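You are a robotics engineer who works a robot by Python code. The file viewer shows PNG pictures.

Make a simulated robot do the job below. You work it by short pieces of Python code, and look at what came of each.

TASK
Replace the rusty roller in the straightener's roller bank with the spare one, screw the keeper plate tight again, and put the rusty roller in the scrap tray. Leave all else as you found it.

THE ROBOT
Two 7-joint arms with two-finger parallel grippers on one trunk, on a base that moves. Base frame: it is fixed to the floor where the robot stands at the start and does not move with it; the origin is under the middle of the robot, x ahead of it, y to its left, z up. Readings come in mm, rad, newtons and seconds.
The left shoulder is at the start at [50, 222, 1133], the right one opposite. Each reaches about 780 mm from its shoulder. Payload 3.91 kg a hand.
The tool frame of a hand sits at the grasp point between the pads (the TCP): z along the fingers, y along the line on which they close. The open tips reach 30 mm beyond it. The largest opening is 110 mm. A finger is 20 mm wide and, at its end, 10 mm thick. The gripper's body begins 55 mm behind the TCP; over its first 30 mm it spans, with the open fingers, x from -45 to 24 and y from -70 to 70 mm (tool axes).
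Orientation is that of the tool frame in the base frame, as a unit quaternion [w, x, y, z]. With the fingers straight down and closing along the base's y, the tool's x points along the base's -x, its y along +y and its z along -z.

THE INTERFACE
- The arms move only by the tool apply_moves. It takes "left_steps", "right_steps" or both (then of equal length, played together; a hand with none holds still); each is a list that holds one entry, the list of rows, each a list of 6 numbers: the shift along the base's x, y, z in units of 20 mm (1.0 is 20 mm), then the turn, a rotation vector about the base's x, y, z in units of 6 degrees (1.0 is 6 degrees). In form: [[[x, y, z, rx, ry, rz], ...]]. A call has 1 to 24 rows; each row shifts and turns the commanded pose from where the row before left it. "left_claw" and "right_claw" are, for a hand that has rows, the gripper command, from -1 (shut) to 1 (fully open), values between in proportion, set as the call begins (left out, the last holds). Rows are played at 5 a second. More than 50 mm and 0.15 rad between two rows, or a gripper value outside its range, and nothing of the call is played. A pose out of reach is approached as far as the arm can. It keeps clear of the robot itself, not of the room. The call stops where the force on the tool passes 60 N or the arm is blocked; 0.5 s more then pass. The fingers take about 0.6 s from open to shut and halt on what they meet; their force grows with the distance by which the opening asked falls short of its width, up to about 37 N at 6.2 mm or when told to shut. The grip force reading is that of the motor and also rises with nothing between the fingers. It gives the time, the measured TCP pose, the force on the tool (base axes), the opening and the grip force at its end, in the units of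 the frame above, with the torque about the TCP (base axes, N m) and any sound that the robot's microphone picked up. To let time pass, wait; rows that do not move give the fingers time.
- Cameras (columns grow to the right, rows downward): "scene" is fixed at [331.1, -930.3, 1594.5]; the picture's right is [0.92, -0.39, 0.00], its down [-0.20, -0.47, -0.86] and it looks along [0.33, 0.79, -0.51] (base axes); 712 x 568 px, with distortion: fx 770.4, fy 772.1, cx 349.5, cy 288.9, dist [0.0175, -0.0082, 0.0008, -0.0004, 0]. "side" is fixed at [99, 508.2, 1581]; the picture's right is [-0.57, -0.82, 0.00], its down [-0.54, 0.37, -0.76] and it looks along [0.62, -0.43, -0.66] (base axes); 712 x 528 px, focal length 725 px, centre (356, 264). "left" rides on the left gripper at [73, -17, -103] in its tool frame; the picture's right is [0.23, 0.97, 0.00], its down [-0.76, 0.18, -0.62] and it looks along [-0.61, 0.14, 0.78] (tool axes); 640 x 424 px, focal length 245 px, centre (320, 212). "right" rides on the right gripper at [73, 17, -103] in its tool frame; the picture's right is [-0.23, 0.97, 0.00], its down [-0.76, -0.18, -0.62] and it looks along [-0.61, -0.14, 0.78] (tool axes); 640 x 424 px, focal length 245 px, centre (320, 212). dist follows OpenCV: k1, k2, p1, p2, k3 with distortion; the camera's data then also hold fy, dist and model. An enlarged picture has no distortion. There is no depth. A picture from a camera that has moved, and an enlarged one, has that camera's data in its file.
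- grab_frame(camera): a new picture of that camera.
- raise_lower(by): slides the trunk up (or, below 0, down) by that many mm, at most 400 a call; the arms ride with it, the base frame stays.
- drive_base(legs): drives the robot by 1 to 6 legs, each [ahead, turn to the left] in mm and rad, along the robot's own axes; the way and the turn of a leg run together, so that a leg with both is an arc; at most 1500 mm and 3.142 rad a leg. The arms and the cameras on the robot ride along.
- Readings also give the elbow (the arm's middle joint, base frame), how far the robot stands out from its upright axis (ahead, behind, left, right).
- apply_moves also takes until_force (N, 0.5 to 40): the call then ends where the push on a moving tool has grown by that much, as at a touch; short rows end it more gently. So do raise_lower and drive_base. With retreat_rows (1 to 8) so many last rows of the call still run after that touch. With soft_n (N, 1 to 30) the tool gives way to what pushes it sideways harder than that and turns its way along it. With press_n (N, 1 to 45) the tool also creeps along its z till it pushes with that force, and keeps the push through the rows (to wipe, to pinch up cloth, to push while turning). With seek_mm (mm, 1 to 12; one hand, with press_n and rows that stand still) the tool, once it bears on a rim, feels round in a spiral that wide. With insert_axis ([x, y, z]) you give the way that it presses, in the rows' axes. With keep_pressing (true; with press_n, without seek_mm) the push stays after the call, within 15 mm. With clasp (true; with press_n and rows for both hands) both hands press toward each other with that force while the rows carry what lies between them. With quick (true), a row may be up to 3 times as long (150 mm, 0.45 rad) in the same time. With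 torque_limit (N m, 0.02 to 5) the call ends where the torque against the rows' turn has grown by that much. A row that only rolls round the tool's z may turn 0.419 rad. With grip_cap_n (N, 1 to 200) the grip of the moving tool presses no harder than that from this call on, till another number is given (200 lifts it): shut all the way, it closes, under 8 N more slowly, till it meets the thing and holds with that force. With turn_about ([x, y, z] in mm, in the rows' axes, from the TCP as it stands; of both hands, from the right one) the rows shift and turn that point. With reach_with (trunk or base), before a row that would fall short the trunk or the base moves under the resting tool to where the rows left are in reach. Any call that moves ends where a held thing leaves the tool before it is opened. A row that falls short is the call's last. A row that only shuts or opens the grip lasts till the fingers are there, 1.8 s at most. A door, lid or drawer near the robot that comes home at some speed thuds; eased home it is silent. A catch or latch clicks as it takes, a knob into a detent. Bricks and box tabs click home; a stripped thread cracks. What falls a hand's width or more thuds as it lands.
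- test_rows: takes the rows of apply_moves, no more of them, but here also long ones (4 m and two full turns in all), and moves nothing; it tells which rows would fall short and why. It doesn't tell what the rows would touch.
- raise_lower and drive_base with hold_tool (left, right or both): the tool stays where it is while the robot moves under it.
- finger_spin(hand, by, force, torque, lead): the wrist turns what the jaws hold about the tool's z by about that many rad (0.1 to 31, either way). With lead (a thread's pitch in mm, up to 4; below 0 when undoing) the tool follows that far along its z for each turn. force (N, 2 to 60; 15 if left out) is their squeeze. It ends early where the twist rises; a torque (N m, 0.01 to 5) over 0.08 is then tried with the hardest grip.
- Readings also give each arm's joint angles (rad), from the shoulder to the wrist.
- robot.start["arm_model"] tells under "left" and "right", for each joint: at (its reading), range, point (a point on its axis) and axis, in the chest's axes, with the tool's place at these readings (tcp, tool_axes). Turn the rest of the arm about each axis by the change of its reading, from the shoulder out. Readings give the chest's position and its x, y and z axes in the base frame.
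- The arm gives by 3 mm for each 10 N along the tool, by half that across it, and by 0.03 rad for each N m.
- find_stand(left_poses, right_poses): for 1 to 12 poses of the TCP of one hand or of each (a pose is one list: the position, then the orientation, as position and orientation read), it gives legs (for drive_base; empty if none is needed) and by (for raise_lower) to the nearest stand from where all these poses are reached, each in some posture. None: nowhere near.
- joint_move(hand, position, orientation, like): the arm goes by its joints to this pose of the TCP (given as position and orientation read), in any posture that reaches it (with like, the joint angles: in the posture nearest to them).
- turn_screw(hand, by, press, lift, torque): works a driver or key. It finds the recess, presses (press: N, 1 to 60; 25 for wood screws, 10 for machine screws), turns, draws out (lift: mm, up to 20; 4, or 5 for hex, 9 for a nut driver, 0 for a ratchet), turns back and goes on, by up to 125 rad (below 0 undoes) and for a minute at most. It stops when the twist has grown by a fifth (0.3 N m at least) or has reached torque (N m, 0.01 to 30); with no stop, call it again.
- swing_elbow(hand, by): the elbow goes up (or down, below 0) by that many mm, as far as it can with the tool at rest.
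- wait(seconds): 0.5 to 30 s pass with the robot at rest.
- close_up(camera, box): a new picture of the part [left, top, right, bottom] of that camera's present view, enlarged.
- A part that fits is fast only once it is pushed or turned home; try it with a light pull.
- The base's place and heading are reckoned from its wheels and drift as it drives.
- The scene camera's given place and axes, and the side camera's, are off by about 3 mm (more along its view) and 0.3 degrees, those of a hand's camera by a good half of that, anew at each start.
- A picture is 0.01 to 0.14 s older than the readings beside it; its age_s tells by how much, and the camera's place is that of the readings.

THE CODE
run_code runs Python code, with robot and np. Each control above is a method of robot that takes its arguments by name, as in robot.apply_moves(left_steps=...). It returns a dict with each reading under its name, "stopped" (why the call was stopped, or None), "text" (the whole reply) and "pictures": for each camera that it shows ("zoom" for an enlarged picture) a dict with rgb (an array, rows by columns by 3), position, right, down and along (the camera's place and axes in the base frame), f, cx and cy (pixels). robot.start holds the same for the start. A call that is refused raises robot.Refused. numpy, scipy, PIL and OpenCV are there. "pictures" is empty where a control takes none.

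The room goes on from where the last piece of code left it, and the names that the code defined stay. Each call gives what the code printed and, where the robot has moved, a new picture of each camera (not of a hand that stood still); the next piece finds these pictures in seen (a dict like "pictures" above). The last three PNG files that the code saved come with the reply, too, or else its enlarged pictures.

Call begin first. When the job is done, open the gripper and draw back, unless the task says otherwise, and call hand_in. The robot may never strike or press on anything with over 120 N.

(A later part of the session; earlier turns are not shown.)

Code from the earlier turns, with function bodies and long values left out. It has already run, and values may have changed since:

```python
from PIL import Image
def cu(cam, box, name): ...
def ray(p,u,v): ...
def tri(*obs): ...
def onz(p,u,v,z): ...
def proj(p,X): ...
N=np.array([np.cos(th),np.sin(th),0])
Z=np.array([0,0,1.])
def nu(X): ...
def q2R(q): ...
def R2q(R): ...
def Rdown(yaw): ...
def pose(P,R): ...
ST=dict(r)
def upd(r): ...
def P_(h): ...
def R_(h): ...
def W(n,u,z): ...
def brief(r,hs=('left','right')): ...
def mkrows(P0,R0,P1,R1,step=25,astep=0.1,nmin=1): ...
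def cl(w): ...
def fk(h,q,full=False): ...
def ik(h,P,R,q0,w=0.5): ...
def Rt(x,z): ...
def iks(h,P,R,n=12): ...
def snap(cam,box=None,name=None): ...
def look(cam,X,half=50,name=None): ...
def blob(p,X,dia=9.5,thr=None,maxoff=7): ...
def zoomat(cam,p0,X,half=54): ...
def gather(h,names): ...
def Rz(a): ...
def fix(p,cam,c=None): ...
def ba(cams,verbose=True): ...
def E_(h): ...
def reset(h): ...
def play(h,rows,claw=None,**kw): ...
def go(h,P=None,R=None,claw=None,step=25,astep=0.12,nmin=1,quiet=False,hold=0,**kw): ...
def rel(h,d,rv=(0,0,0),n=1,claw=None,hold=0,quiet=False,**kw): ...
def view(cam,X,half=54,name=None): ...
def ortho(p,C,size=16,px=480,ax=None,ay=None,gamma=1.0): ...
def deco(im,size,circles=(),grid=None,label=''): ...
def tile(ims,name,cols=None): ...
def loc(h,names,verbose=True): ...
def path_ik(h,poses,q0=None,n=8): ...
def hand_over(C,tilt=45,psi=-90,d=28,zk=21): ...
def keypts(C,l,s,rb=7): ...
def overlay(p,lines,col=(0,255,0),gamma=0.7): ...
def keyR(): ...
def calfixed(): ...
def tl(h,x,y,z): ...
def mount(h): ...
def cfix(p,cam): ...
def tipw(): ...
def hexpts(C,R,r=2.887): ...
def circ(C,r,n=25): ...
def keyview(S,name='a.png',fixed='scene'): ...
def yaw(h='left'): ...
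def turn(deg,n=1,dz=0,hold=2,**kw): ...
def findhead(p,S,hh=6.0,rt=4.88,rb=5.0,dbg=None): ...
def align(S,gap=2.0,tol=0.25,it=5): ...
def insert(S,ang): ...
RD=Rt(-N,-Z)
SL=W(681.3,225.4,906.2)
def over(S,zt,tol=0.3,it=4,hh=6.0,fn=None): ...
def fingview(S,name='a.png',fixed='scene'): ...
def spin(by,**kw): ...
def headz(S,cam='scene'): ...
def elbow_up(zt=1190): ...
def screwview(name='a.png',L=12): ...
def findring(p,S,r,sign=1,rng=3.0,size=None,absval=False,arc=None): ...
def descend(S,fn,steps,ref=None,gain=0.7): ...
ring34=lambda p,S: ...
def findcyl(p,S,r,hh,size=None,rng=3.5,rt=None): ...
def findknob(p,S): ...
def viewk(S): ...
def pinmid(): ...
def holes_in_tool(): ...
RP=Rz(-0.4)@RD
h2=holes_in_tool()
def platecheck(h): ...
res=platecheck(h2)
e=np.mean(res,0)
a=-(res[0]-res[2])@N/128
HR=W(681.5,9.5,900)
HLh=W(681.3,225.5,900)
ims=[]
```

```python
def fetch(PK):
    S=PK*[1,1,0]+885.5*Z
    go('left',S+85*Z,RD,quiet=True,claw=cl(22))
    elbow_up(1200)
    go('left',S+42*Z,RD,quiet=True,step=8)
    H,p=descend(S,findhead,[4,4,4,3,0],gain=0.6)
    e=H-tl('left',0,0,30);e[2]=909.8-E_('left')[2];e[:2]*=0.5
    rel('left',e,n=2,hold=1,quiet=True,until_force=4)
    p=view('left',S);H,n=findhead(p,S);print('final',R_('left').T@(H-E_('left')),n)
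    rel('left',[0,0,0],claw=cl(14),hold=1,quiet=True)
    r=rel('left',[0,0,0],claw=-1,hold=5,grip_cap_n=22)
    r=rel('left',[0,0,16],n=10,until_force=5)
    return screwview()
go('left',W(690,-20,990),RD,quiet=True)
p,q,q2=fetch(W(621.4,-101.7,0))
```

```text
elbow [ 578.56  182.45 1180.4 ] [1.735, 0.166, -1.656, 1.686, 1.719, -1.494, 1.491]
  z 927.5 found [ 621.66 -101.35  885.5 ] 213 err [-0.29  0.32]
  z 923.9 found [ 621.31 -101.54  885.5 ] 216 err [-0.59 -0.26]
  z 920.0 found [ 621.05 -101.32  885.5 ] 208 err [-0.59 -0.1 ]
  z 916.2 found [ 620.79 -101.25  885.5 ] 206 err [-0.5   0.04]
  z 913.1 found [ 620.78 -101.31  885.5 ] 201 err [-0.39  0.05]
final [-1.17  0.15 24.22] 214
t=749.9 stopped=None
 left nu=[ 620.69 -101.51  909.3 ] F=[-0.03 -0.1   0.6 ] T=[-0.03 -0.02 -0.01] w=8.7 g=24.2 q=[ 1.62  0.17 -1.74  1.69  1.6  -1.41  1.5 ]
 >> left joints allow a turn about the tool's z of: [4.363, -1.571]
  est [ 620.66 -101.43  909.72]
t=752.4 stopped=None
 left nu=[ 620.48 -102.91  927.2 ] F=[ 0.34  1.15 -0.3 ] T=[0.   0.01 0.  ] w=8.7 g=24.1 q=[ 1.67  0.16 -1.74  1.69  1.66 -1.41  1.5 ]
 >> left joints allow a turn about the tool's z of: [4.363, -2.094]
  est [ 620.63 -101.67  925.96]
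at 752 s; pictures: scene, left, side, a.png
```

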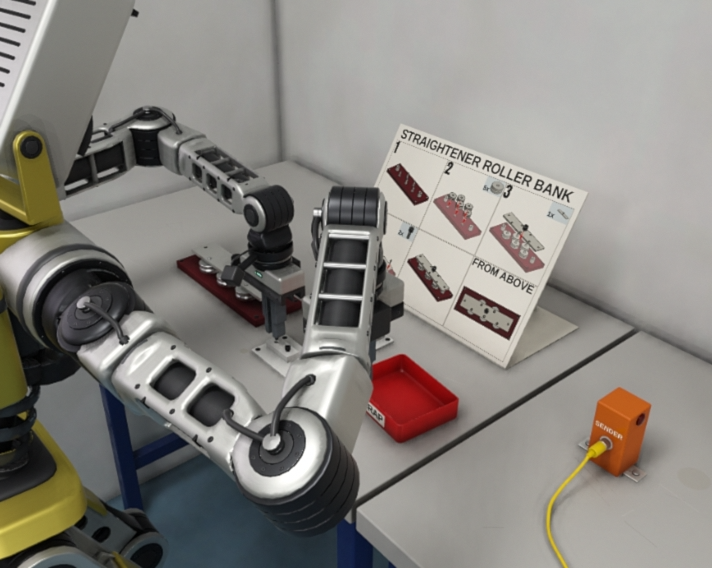

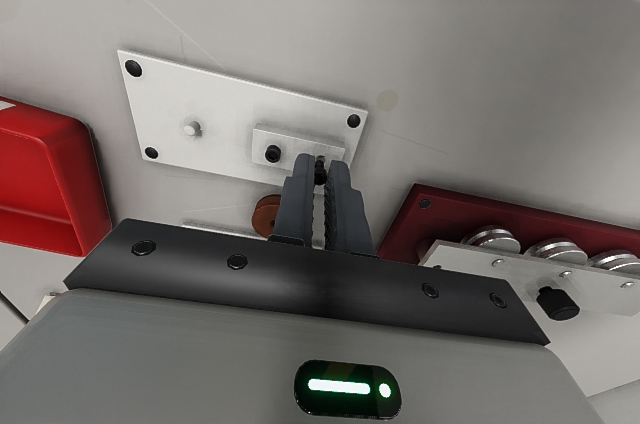

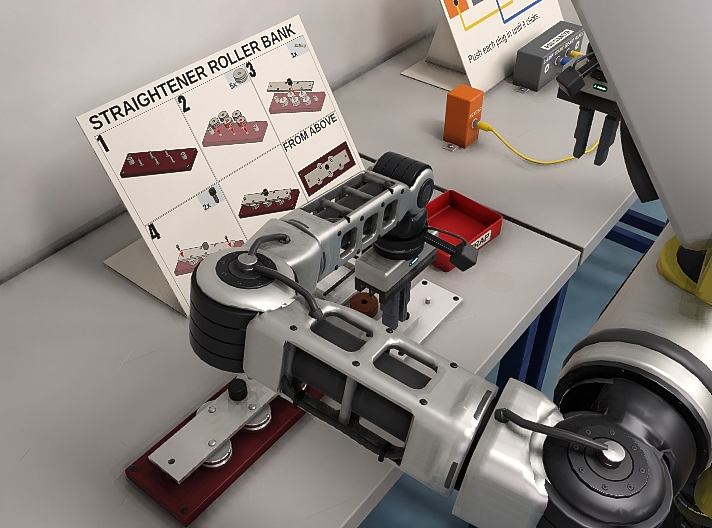

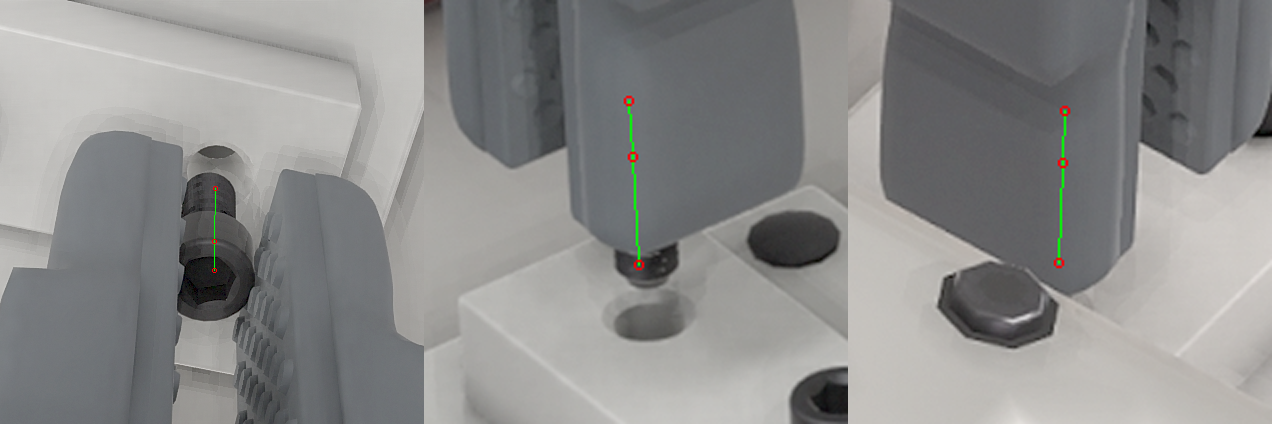

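```python
SO=np.array([-1.5,0.0,42.3])
def stip(): return E_('left')+R_('left')@SO
ring37=lambda p,S:findring(p,S,3.7,absval=True)
def tohole(X,yw,bias=-0.35*N):
    R=Rz(yw)@RD
    go('left',E_('left')*[1,1,0]+985*Z,quiet=True,step=10)
    go('left',X+40*Z-RD@SO,RD,quiet=True,step=15)
    elbow_up(1215)
    go('left',X+40*Z-R@SO,R,quiet=True)
    go('left',X+24*Z-R@SO,R,quiet=True,step=5)
    H,p=descend(X,ring37,[4,4,3,0],ref=lambda:stip()-bias,gain=0.5)
    return H
def tipcheck(X,name='a.png'):
    p=view('left',X+3*Z);out=[overlay(p,[[stip(),stip()-18*Z*-1]],gamma=0.6)[:,108:532]]
    for c in('scene','side'):
        q=view(c,X,40);v=(q['position']-X)*[1,1,0];v/=np.linalg.norm(v);ax=np.cross(Z,v)
        out.append(deco(ortho(q,X+5*Z,30,424,ax=ax,ay=-Z,gamma=0.7),30,grid=1,label=c+' right=%s'%nu(ax)[:2]))
    tile(out,name);return p
H=tohole(HLh,90)
p=tipcheck(HLh)
```

```text
elbow [ 443.79  386.55 1215.  ] [2.089, 0.976, -2.131, 1.754, 1.831, -1.407, 0.656]
  z 966.9 found [681.9  225.58 900.  ] 0.88 err [1.94 0.26]
  z 963.1 found [681.74 225.58 900.  ] 0.85 err [ 1.31 -0.25]
  z 958.9 found [681.54 225.78 900.  ] 0.76 err [0.6  0.02]
  z 956.2 found [681.1  226.22 900.  ] 0.71 err [-0.15  0.47]
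at 767 s; pictures: scene, left, side, a.png
```

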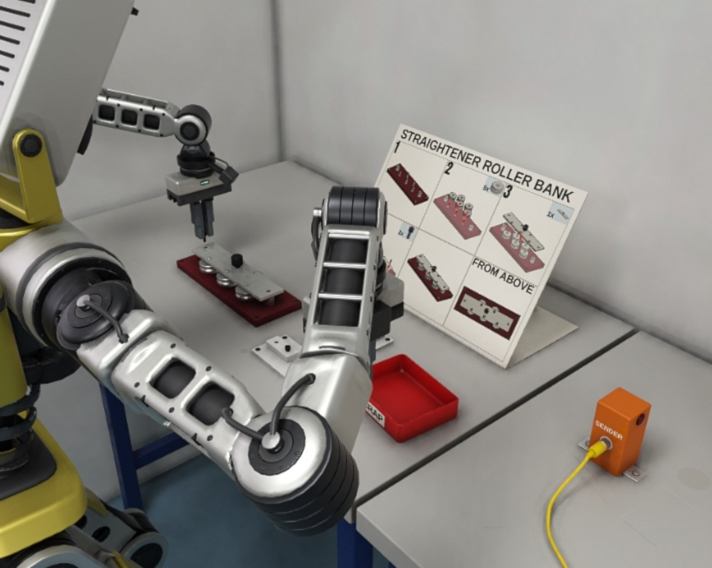

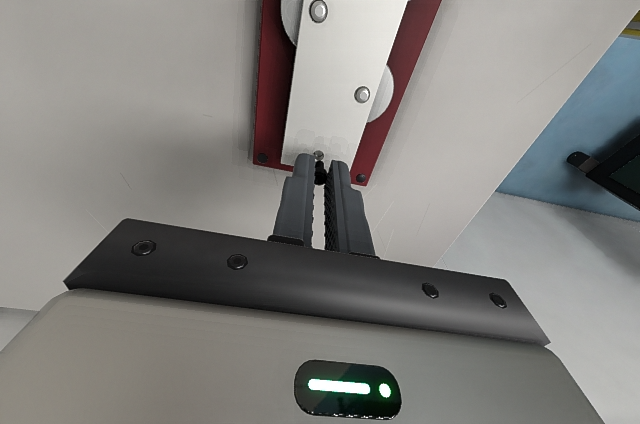

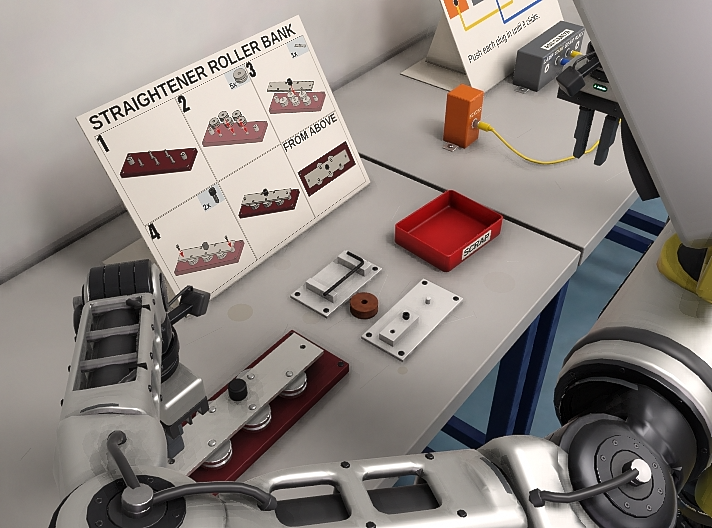

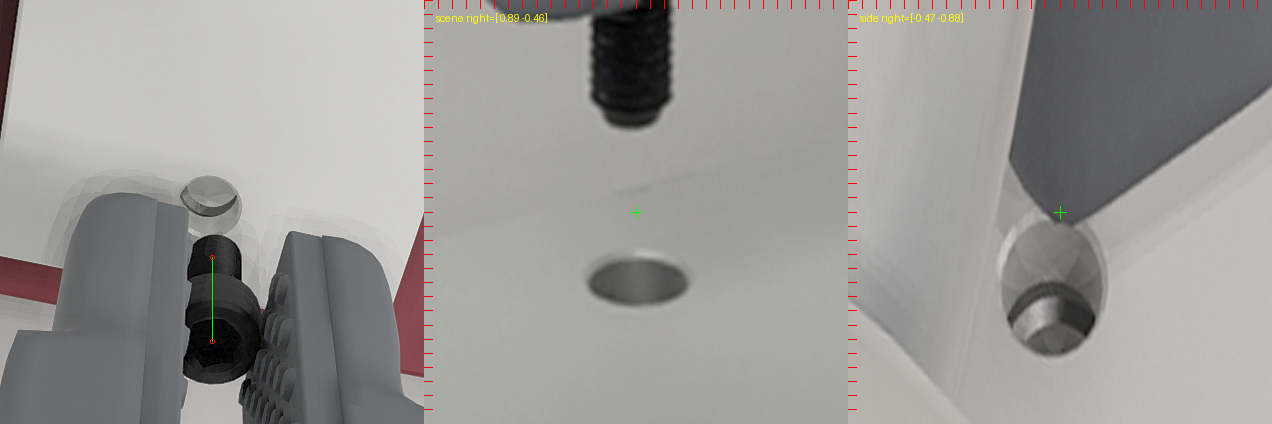

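```python
r=rel('left',W(0,0.2,-9),n=6,until_force=3,quiet=True)
p=tipcheck(HLh,'b.png')
r=rel('left',W(0,0,-14),n=20,until_force=3)
r=upd(robot.wait(seconds=0.5));brief(r,('left',))
p=tipcheck(HLh)
```

```text
t=772.5 stopped=stopped in row 19 (left hand): the force on the tool changed by as much as was asked; the commanded pose now lies on the row's line, as far along as the tool got
 left nu=[681.26 222.76 936.  ] F=[0.11 0.7  0.  ] T=[-0.01 -0.01  0.01] w=8.7 g=24.4 q=[ 1.97  0.97 -2.13  1.76  1.75 -1.31  2.25]
 >> left joints allow a turn about the tool's z of: [5.236, -0.698]
 >> stopped in row 19 (left hand): the force on the tool changed by as much as was asked; the commanded pose now lies on the row's line, as far along as the tool got
  est [681.26 222.76 936.  ]
t=773.0 stopped=None
 left nu=[681.26 222.76 936.  ] F=[-0.53 -0.36  0.3 ] T=[ 0.01 -0.03  0.01] w=8.7 g=24.3 q=[ 1.97  0.97 -2.13  1.76  1.75 -1.31  2.25]
at 773 s; pictures: scene, left, side, b.png, a.png
```

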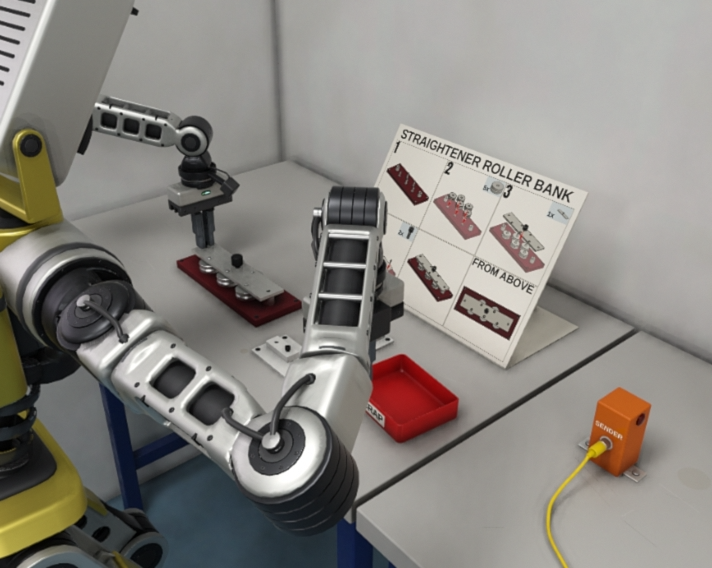

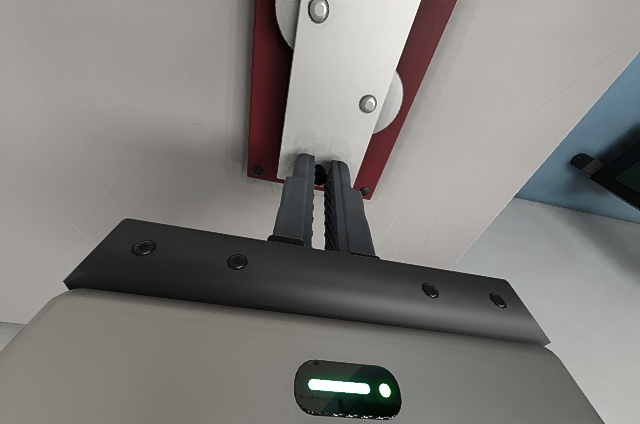

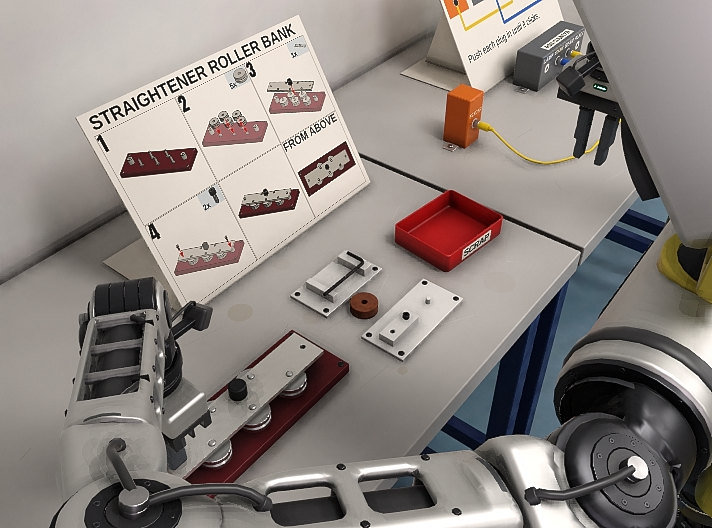

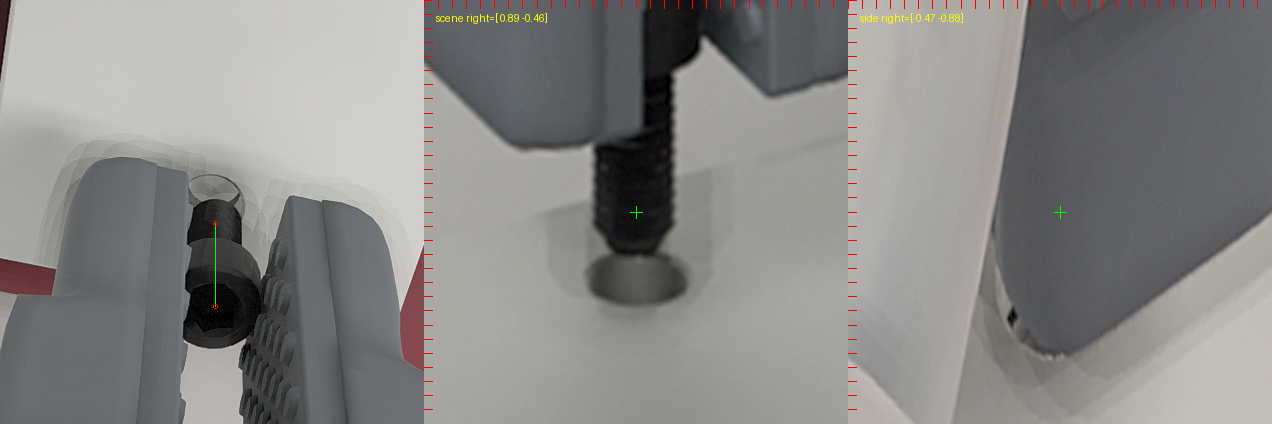

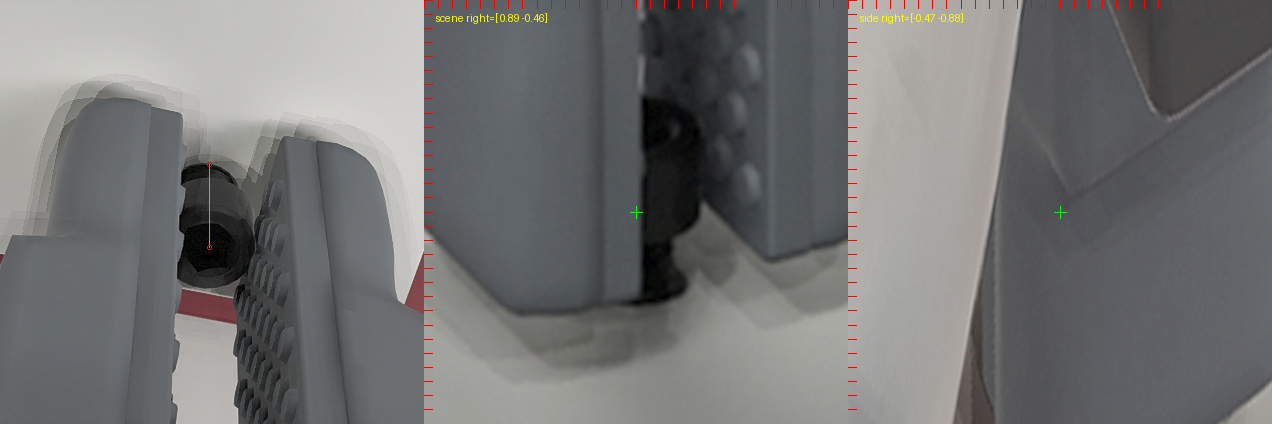

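```python
def twist(deg,n,dz,off_tool,hold=2,**kw):
    off=-(R_('left')@off_tool);off[2]=0;rows=[]
    for i in range(n):
        o2=Rz(deg/n)@off;d=o2-off+dz/n*Z;off=o2
        rows.append([float(x) for x in list(d/20)+[0,0,deg/n/6]])
    r=play('left',rows+[[0.]*6]*hold,**kw)
    print('yaw %.1f z %.1f F'%(yaw(),P_('left')[2]),nu(np.array(r['left_ft_force'])),'T',np.array(r['left_ft_torque']),'w',r['left_width'],r['stopped'] or '',[l for l in r['text'].split('\n') if 'sound' in l or 'heard' in l or 'click' in l])
    return r
r=rel('left',[0,0,-1.0],n=2,hold=3)
for i in range(5):
    r=twist(-48,8,-0.14,SO,torque_limit=0.2)
    if r['bad']:break
r=rel('left',[0,0,3],n=8,until_force=6,hold=2)
p=tipcheck(HLh)
```

```text
t=774.0 stopped=None
 left nu=[681.26 222.76 936.  ] F=[ 0.96 -0.29  3.1 ] T=[ 0.01 -0.   -0.02] w=8.7 g=23.8 q=[ 1.97  0.97 -2.13  1.76  1.75 -1.31  2.25]
 >> left joints allow a turn about the tool's z of: [5.236, -0.698]
  est [681.39 223.2  935.28]
yaw 41.4 z 935.3 F [-1.02  1.14  2.4 ] T [0.03 0.05 0.03] w 8.7  []
yaw -6.2 z 936.6 F [ 0.57 -0.17  0.1 ] T [0.   0.01 0.01] w 8.7  []
yaw -54.5 z 935.5 F [-0.26 -0.86  2.7 ] T [-0.03 -0.01  0.  ] w 8.7  []
yaw -102.2 z 934.8 F [-0.54 -0.05 -0.3 ] T [-0.05 -0.03  0.04] w 8.7  []
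yaw -150.3 z 935.4 F [-0.94 -0.35 -0.9 ] T [-0.04 -0.01  0.01] w 8.7  []
t=786.9 stopped=stopped in row 9 (left hand): the force on the tool changed by as much as was asked; the commanded pose now lies on the row's line, as far along as the tool got
 left nu=[682.99 226.1  935.4 ] F=[ 0.05 -0.54  0.  ] T=[-0.04  0.04  0.02] w=8.7 g=23.3 q=[ 1.82  1.01 -1.94  1.75  1.67 -1.39 -1.93]
 >> left joints allow a turn about the tool's z of: [1.047, -4.887]
 >> stopped in row 9 (left hand): the force on the tool changed by as much as was asked; the commanded pose now lies on the row's line, as far along as the tool got
  est [682.99 226.1  935.4 ]
at 787 s; pictures: scene, left, side, a.png
```

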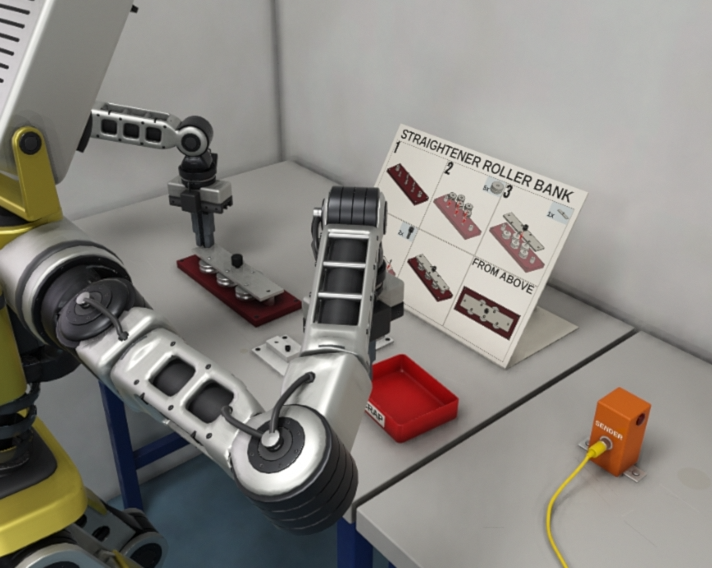

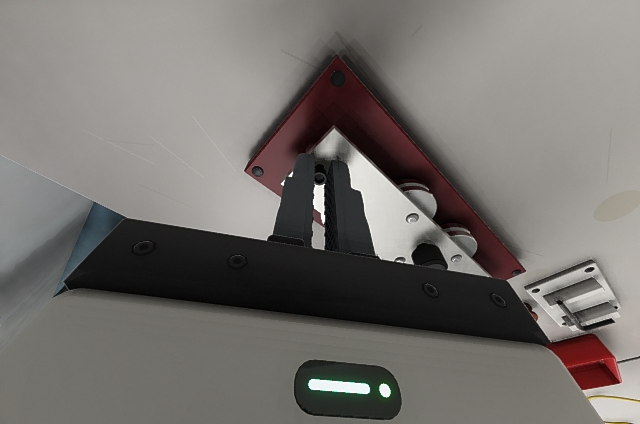

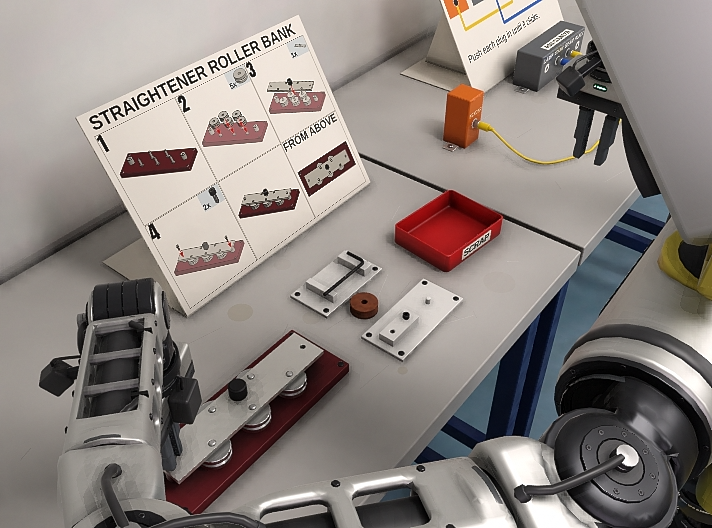

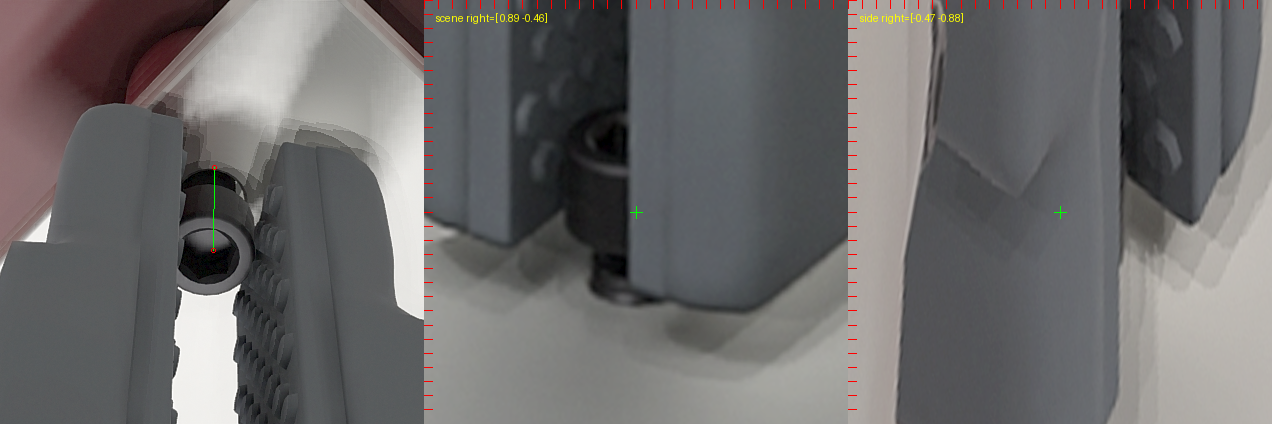

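```python
def recentre(S,yw=0):
    rel('left',[0,0,0],claw=cl(22),hold=3,quiet=True,grip_cap_n=200)
    rel('left',[0,0,14],n=3,quiet=True)
    elbow_up(1230)
    R=Rz(yw)@RD
    go('left',S+40*Z,Rz((yaw()+yw)/2)@RD,quiet=True)
    go('left',S+38*Z,R,quiet=True)
    H,p=descend(S,findhead,[4,4,3,E_('left')[2]-11-(S[2]+25.3),0],gain=0.5)
    return H
H=recentre(SL*[1,1,0]+910.7*Z)
r=spin(31,lead=1.0,force=15)
p=fingview(SL+2*Z)
```

```text
elbow [ 453.24  377.34 1228.  ] [2.103, 0.927, -2.293, 1.756, 1.838, -1.251, -1.967]
  z 948.0 found [681.57 225.5  910.7 ] 211 err [ 0.37 -0.24]
  z 943.9 found [681.62 225.93 910.7 ] 233 err [-0.05  0.11]
  z 940.1 found [681.6  225.47 910.7 ] 244 err [-0.01 -0.46]
  z 937.0 found [681.2  225.41 910.7 ] 251 err [-0.42 -0.13]
  z 935.7 found [680.83 225.21 910.7 ] 246 err [-0.6  -0.49]
t=860.3 stopped=None
 left nu=[681.6  224.95 933.  ] F=[-0.05 -0.51  0.  ] T=[ 0.03  0.   -0.01] w=15.9 g=0.0 q=[ 1.05  0.96 -0.93  1.76  1.32 -1.82 -2.68]
 >> fingers rolled: 22.166
 >> strokes: 8
yaw 168.4715680783794
at 860 s; pictures: scene, left, side, a.png
```

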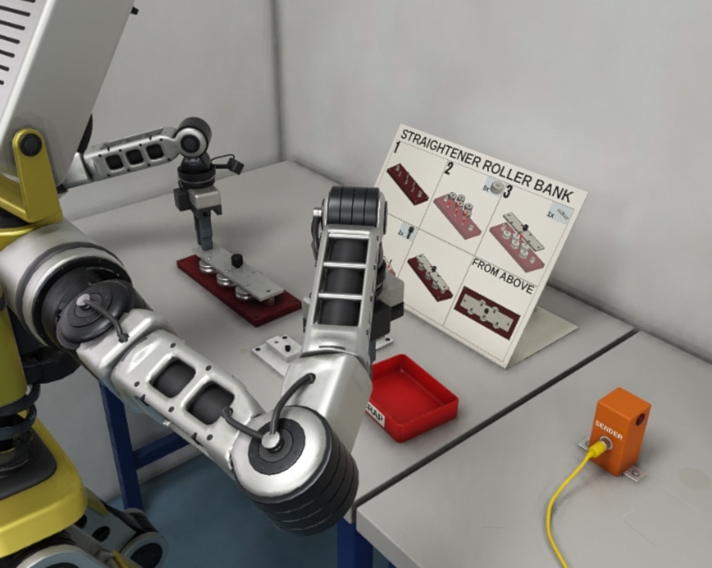

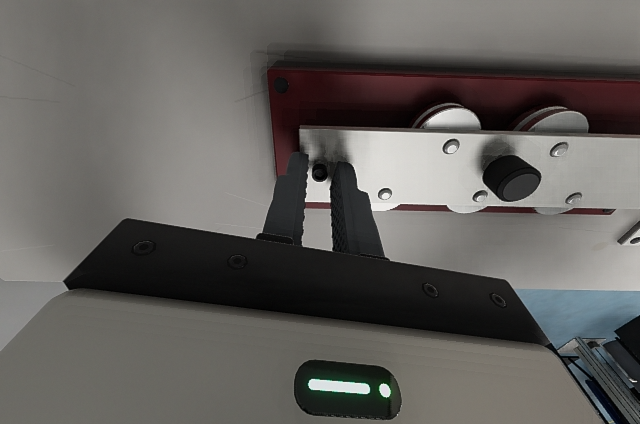

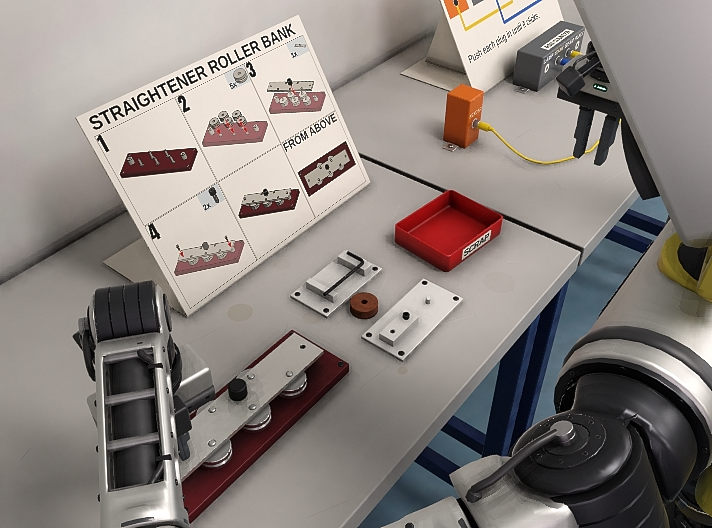

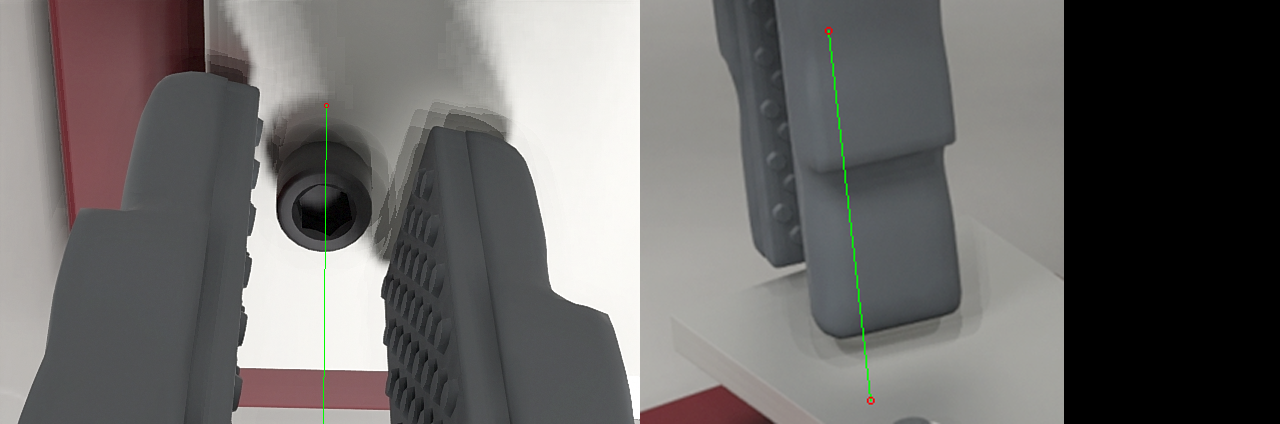

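```python
def unwind(target=0):
    q7=ST['left_joint angles'][6];y=yaw()
    if q7<-1 and y>60:y-=360
    if q7>1.5 and y<-90:y+=360
    d=target-y
    if abs(d)>1: rel('left',[0,0,0],rv=np.radians([0,0,d]),n=int(abs(d)/8)+1,quiet=True)
rel('left',[0,0,0],claw=cl(22),hold=1,quiet=True)
rel('left',[0,0,30],n=4,quiet=True)
elbow_up(1220);unwind()
Image.fromarray(headz(SL)).save('b.png')
go('left',W(660,150,990),RD,quiet=True)
def fetch(PK):
    S=PK*[1,1,0]+885.5*Z
    go('left',S+85*Z,RD,quiet=True,claw=cl(22))
    elbow_up(1200)
    go('left',S+42*Z,RD,quiet=True,step=8)
    H,p=descend(S,findhead,[4,4,4,3,E_('left')[2]-15-909.8,0],gain=0.35)
    print('final',R_('left').T@(H-E_('left')))
    return H
H=fetch(W(621.3,-133.6,0))
```

```text
elbow [ 445.43  385.43 1215.9 ] [2.07, 0.962, -2.196, 1.758, 1.815, -1.319, -2.679]
elbow [ 567.04  141.95 1233.7 ] [1.932, 0.031, -1.873, 1.593, 1.939, -1.286, 1.436]
  z 927.4 found [ 621.13 -133.38  885.5 ] 266 err [-0.6   0.21]
  z 923.6 found [ 620.87 -133.39  885.5 ] 260 err [-0.88 -0.2 ]
  z 919.7 found [ 622.16 -132.5   885.5 ] 261 err [0.79 0.86]
  z 915.7 found [ 622.14 -133.89  885.5 ] 240 err [ 0.72 -1.07]
  z 912.7 found [ 621.51 -133.05  885.5 ] 219 err [-0.19 -0.07]
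  z 910.4 found [ 622.02 -132.84  885.5 ] 232 err [0.56 0.34]
final [-0.62  0.33 24.89]
at 879 s; pictures: scene, left, side, b.png
```

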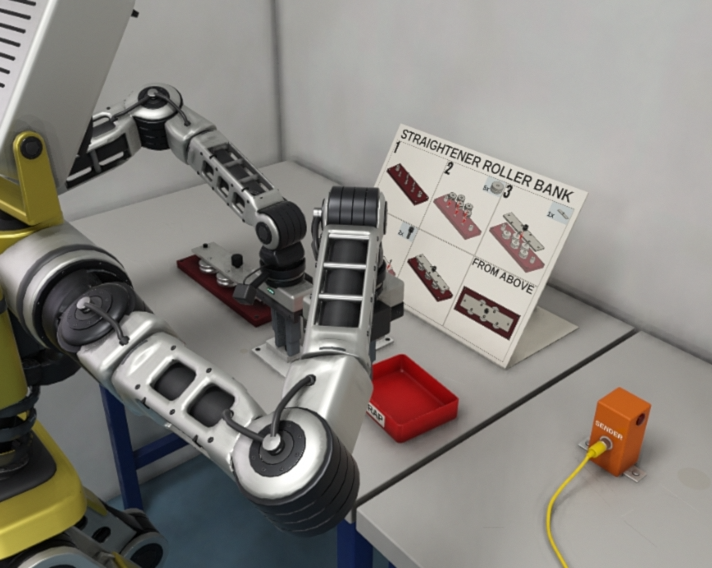

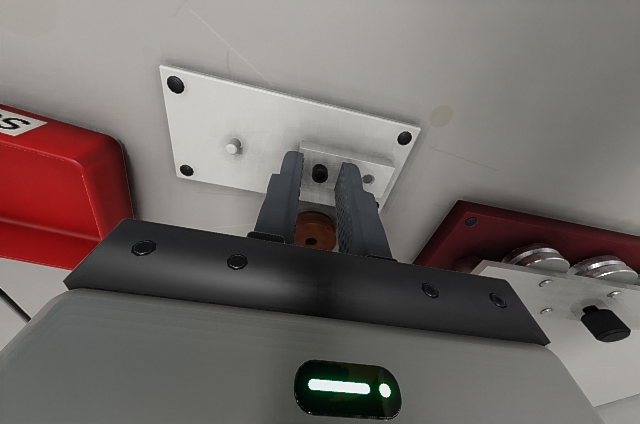

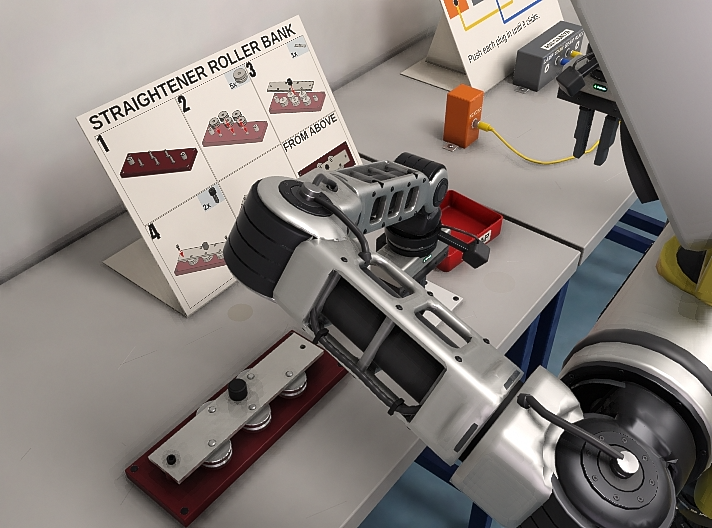

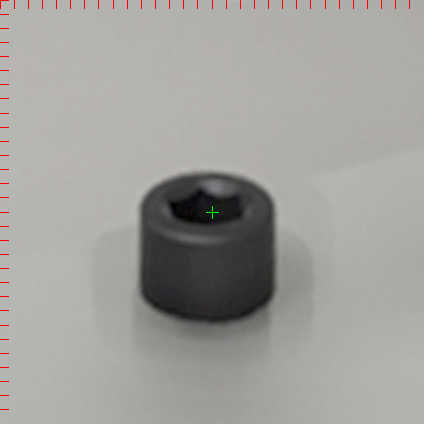

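```python
rel('left',[0,0,-0.6],claw=cl(14),hold=1,quiet=True)
r=rel('left',[0,0,0],claw=-1,hold=5,grip_cap_n=22)
r=rel('left',[0,0,16],n=10,until_force=5)
p,q,q2=screwview()
```

```text
t=881.3 stopped=None
 left nu=[ 620.5 -133.5  911.3] F=[-0.55  0.27 -0.3 ] T=[-0.02  0.05  0.  ] w=9.3 g=23.1 q=[ 1.85 -0.01 -1.98  1.6   1.85 -1.17  1.47]
 >> left joints allow a turn about the tool's z of: [4.363, -1.92]
  est [ 621.15 -133.18  909.99]
t=883.6 stopped=None
 left nu=[ 621.81 -132.95  926.  ] F=[ 0.3 -0.4 -0.7] T=[0.02 0.03 0.02] w=9.3 g=23.2 q=[ 1.87  0.01 -1.95  1.6   1.87 -1.2   1.46]
 >> left joints allow a turn about the tool's z of: [4.363, -1.92]
  est [ 621.26 -133.14  925.99]
at 884 s; pictures: scene, left, side, a.png
```

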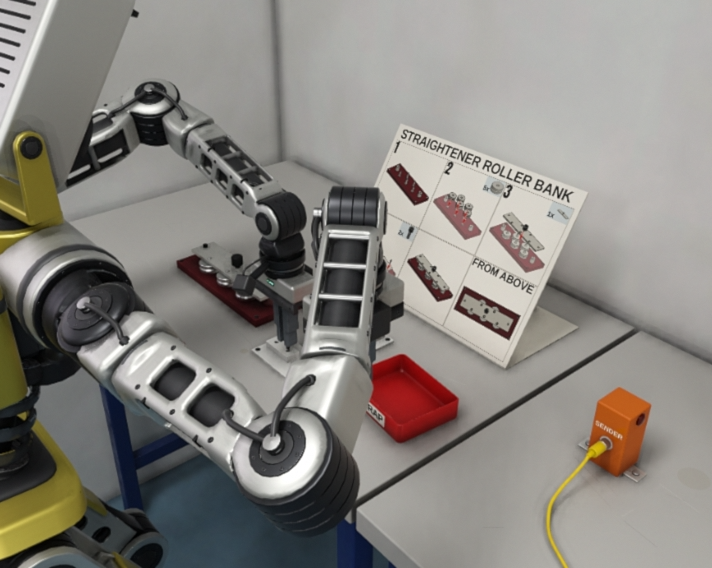

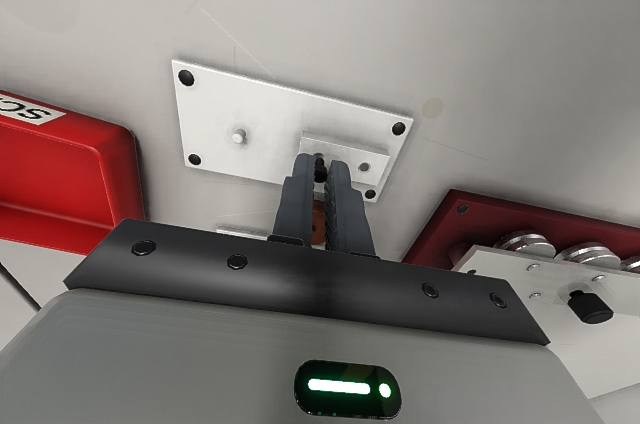

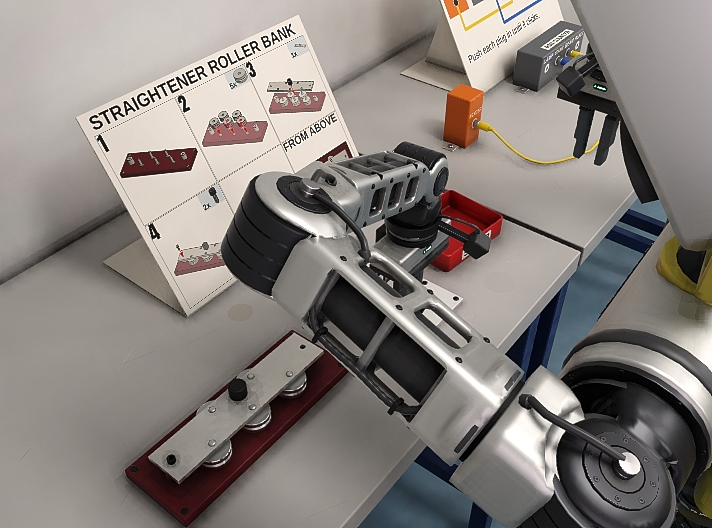

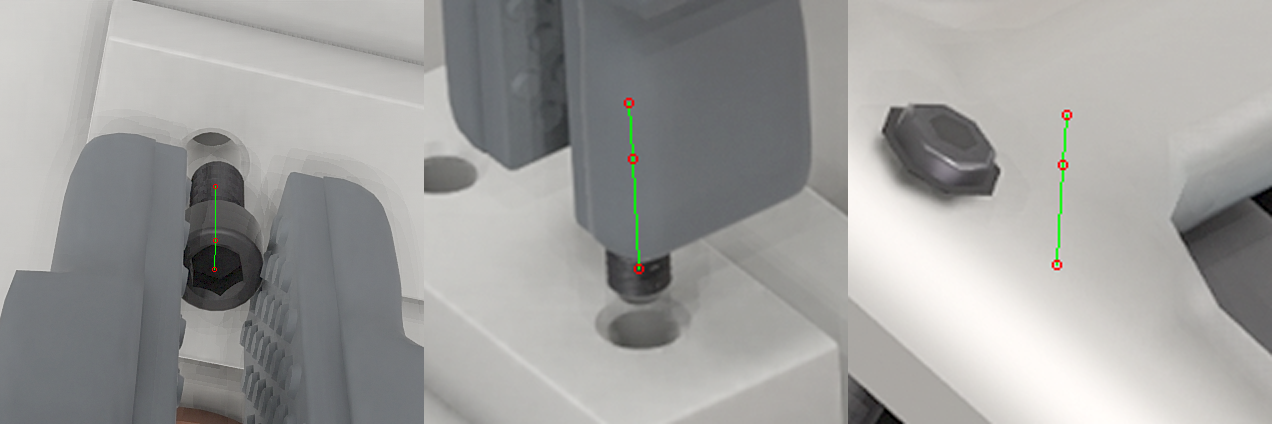

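```python
SO=np.array([-0.5,0.2,43.0])
H=tohole(HR,65,bias=-0.3*N)
r=rel('left',W(0,0,-8),n=5,until_force=3,quiet=True)
p=tipcheck(HR)
```

```text
elbow [ 541.66  258.24 1232.3 ] [1.962, 0.426, -1.951, 1.677, 1.908, -1.337, 1.124]
  z 967.6 found [682.58   9.46 900.  ] 0.96 err [ 1.06 -0.7 ]
  z 963.7 found [682.66   9.66 900.  ] 0.95 err [ 1.12 -0.12]
  z 959.3 found [681.82   9.9  900.  ] 0.91 err [-0.15  0.04]
  z 956.7 found [682.02   9.66 900.  ] 0.93 err [ 0.13 -0.05]
at 895 s; pictures: scene, left, side, a.png
```

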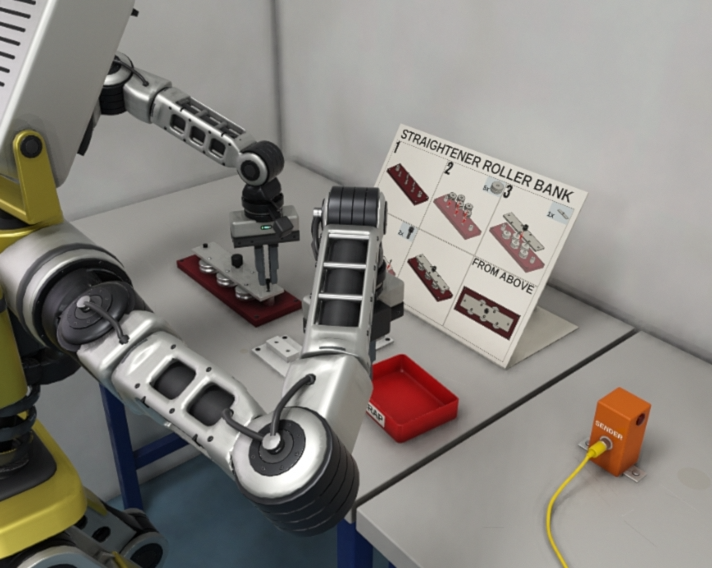

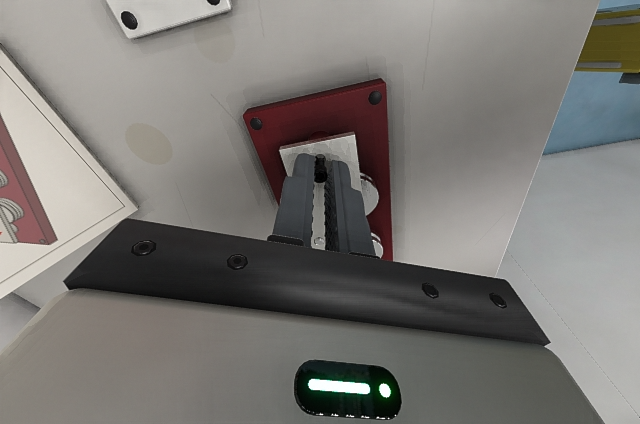

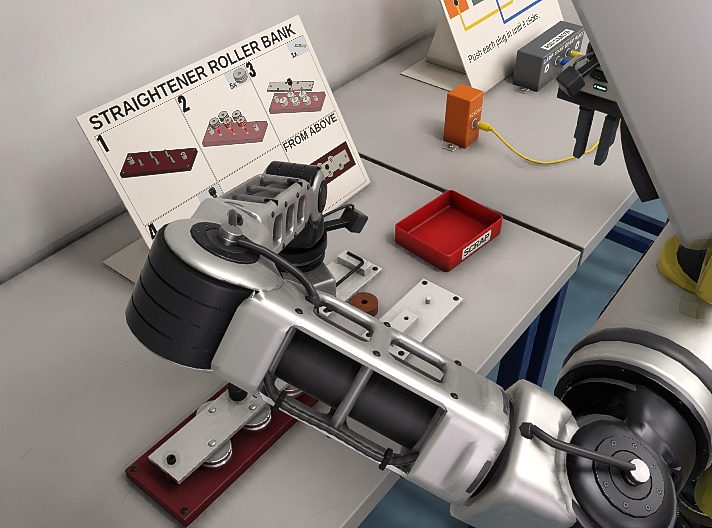

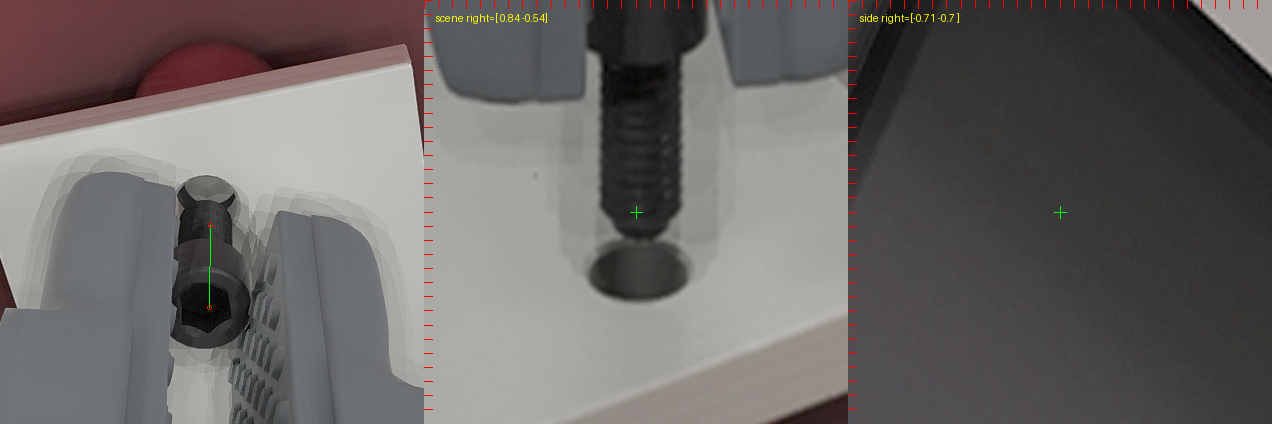

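```python
r=rel('left',W(-0.25,0.1,-3),n=3,until_force=3,quiet=True)
r=rel('left',W(0,0,-13),n=18,until_force=3)
if E_('left')[2]<938.5:
    r=rel('left',[0,0,-1.0],n=2,hold=3)
    for i in range(5):
        r=twist(-48,8,-0.14,SO,torque_limit=0.2)
        if r['bad']:break
    r=rel('left',[0,0,3],n=8,until_force=6,hold=2)
p=tipcheck(HR)
```

```text
t=900.1 stopped=stopped in row 16 (left hand): the force on the tool changed by as much as was asked; the commanded pose now lies on the row's line, as far along as the tool got
 left nu=[681.26   8.95 936.8 ] F=[-0.55  0.27  0.5 ] T=[ 0.06 -0.02  0.05] w=9.3 g=23.1 q=[ 1.98  0.36 -2.13  1.68  1.93 -1.16  2.26]
 >> left joints allow a turn about the tool's z of: [5.236, -1.047]
 >> stopped in row 16 (left hand): the force on the tool changed by as much as was asked; the commanded pose now lies on the row's line, as far along as the tool got
  est [681.26   8.95 936.8 ]
t=901.1 stopped=None
 left nu=[681.26   8.95 936.8 ] F=[-1.77  2.1   4.5 ] T=[0.04 0.06 0.04] w=9.3 g=23.1 q=[ 1.97  0.36 -2.13  1.68  1.93 -1.16  2.25]
 >> left joints allow a turn about the tool's z of: [5.236, -1.047]
  est [681.26   8.95 936.31]
yaw 16.8 z 936.6 F [-0.27 -0.55  3.8 ] T [ 0.   -0.02  0.  ] w 9.3  []
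yaw -31.3 z 936.5 F [-0.44 -2.16  1.7 ] T [-0.03 -0.06 -0.01] w 9.2  []
yaw -79.4 z 936.0 F [ 1.52 -2.23  2.4 ] T [-0.05 -0.11  0.01] w 9.2  []
yaw -127.6 z 935.8 F [-0.96 -1.8   1.  ] T [-0.11  0.03 -0.01] w 9.2  []
yaw -175.5 z 935.6 F [-3.48 -1.15  2.  ] T [-0.03  0.02  0.  ] w 9.2  []
t=913.9 stopped=None
 left nu=[681.45   9.94 936.4 ] F=[-2.39 -1.37 -3.3 ] T=[-0.07  0.09  0.03] w=9.2 g=23.0 q=[ 1.74  0.45 -1.83  1.68  1.71 -1.38 -1.89]
 >> left joints allow a turn about the tool's z of: [1.047, -5.236]
  est [681.78   9.84 937.97]
at 914 s; pictures: scene, left, side, a.png
```

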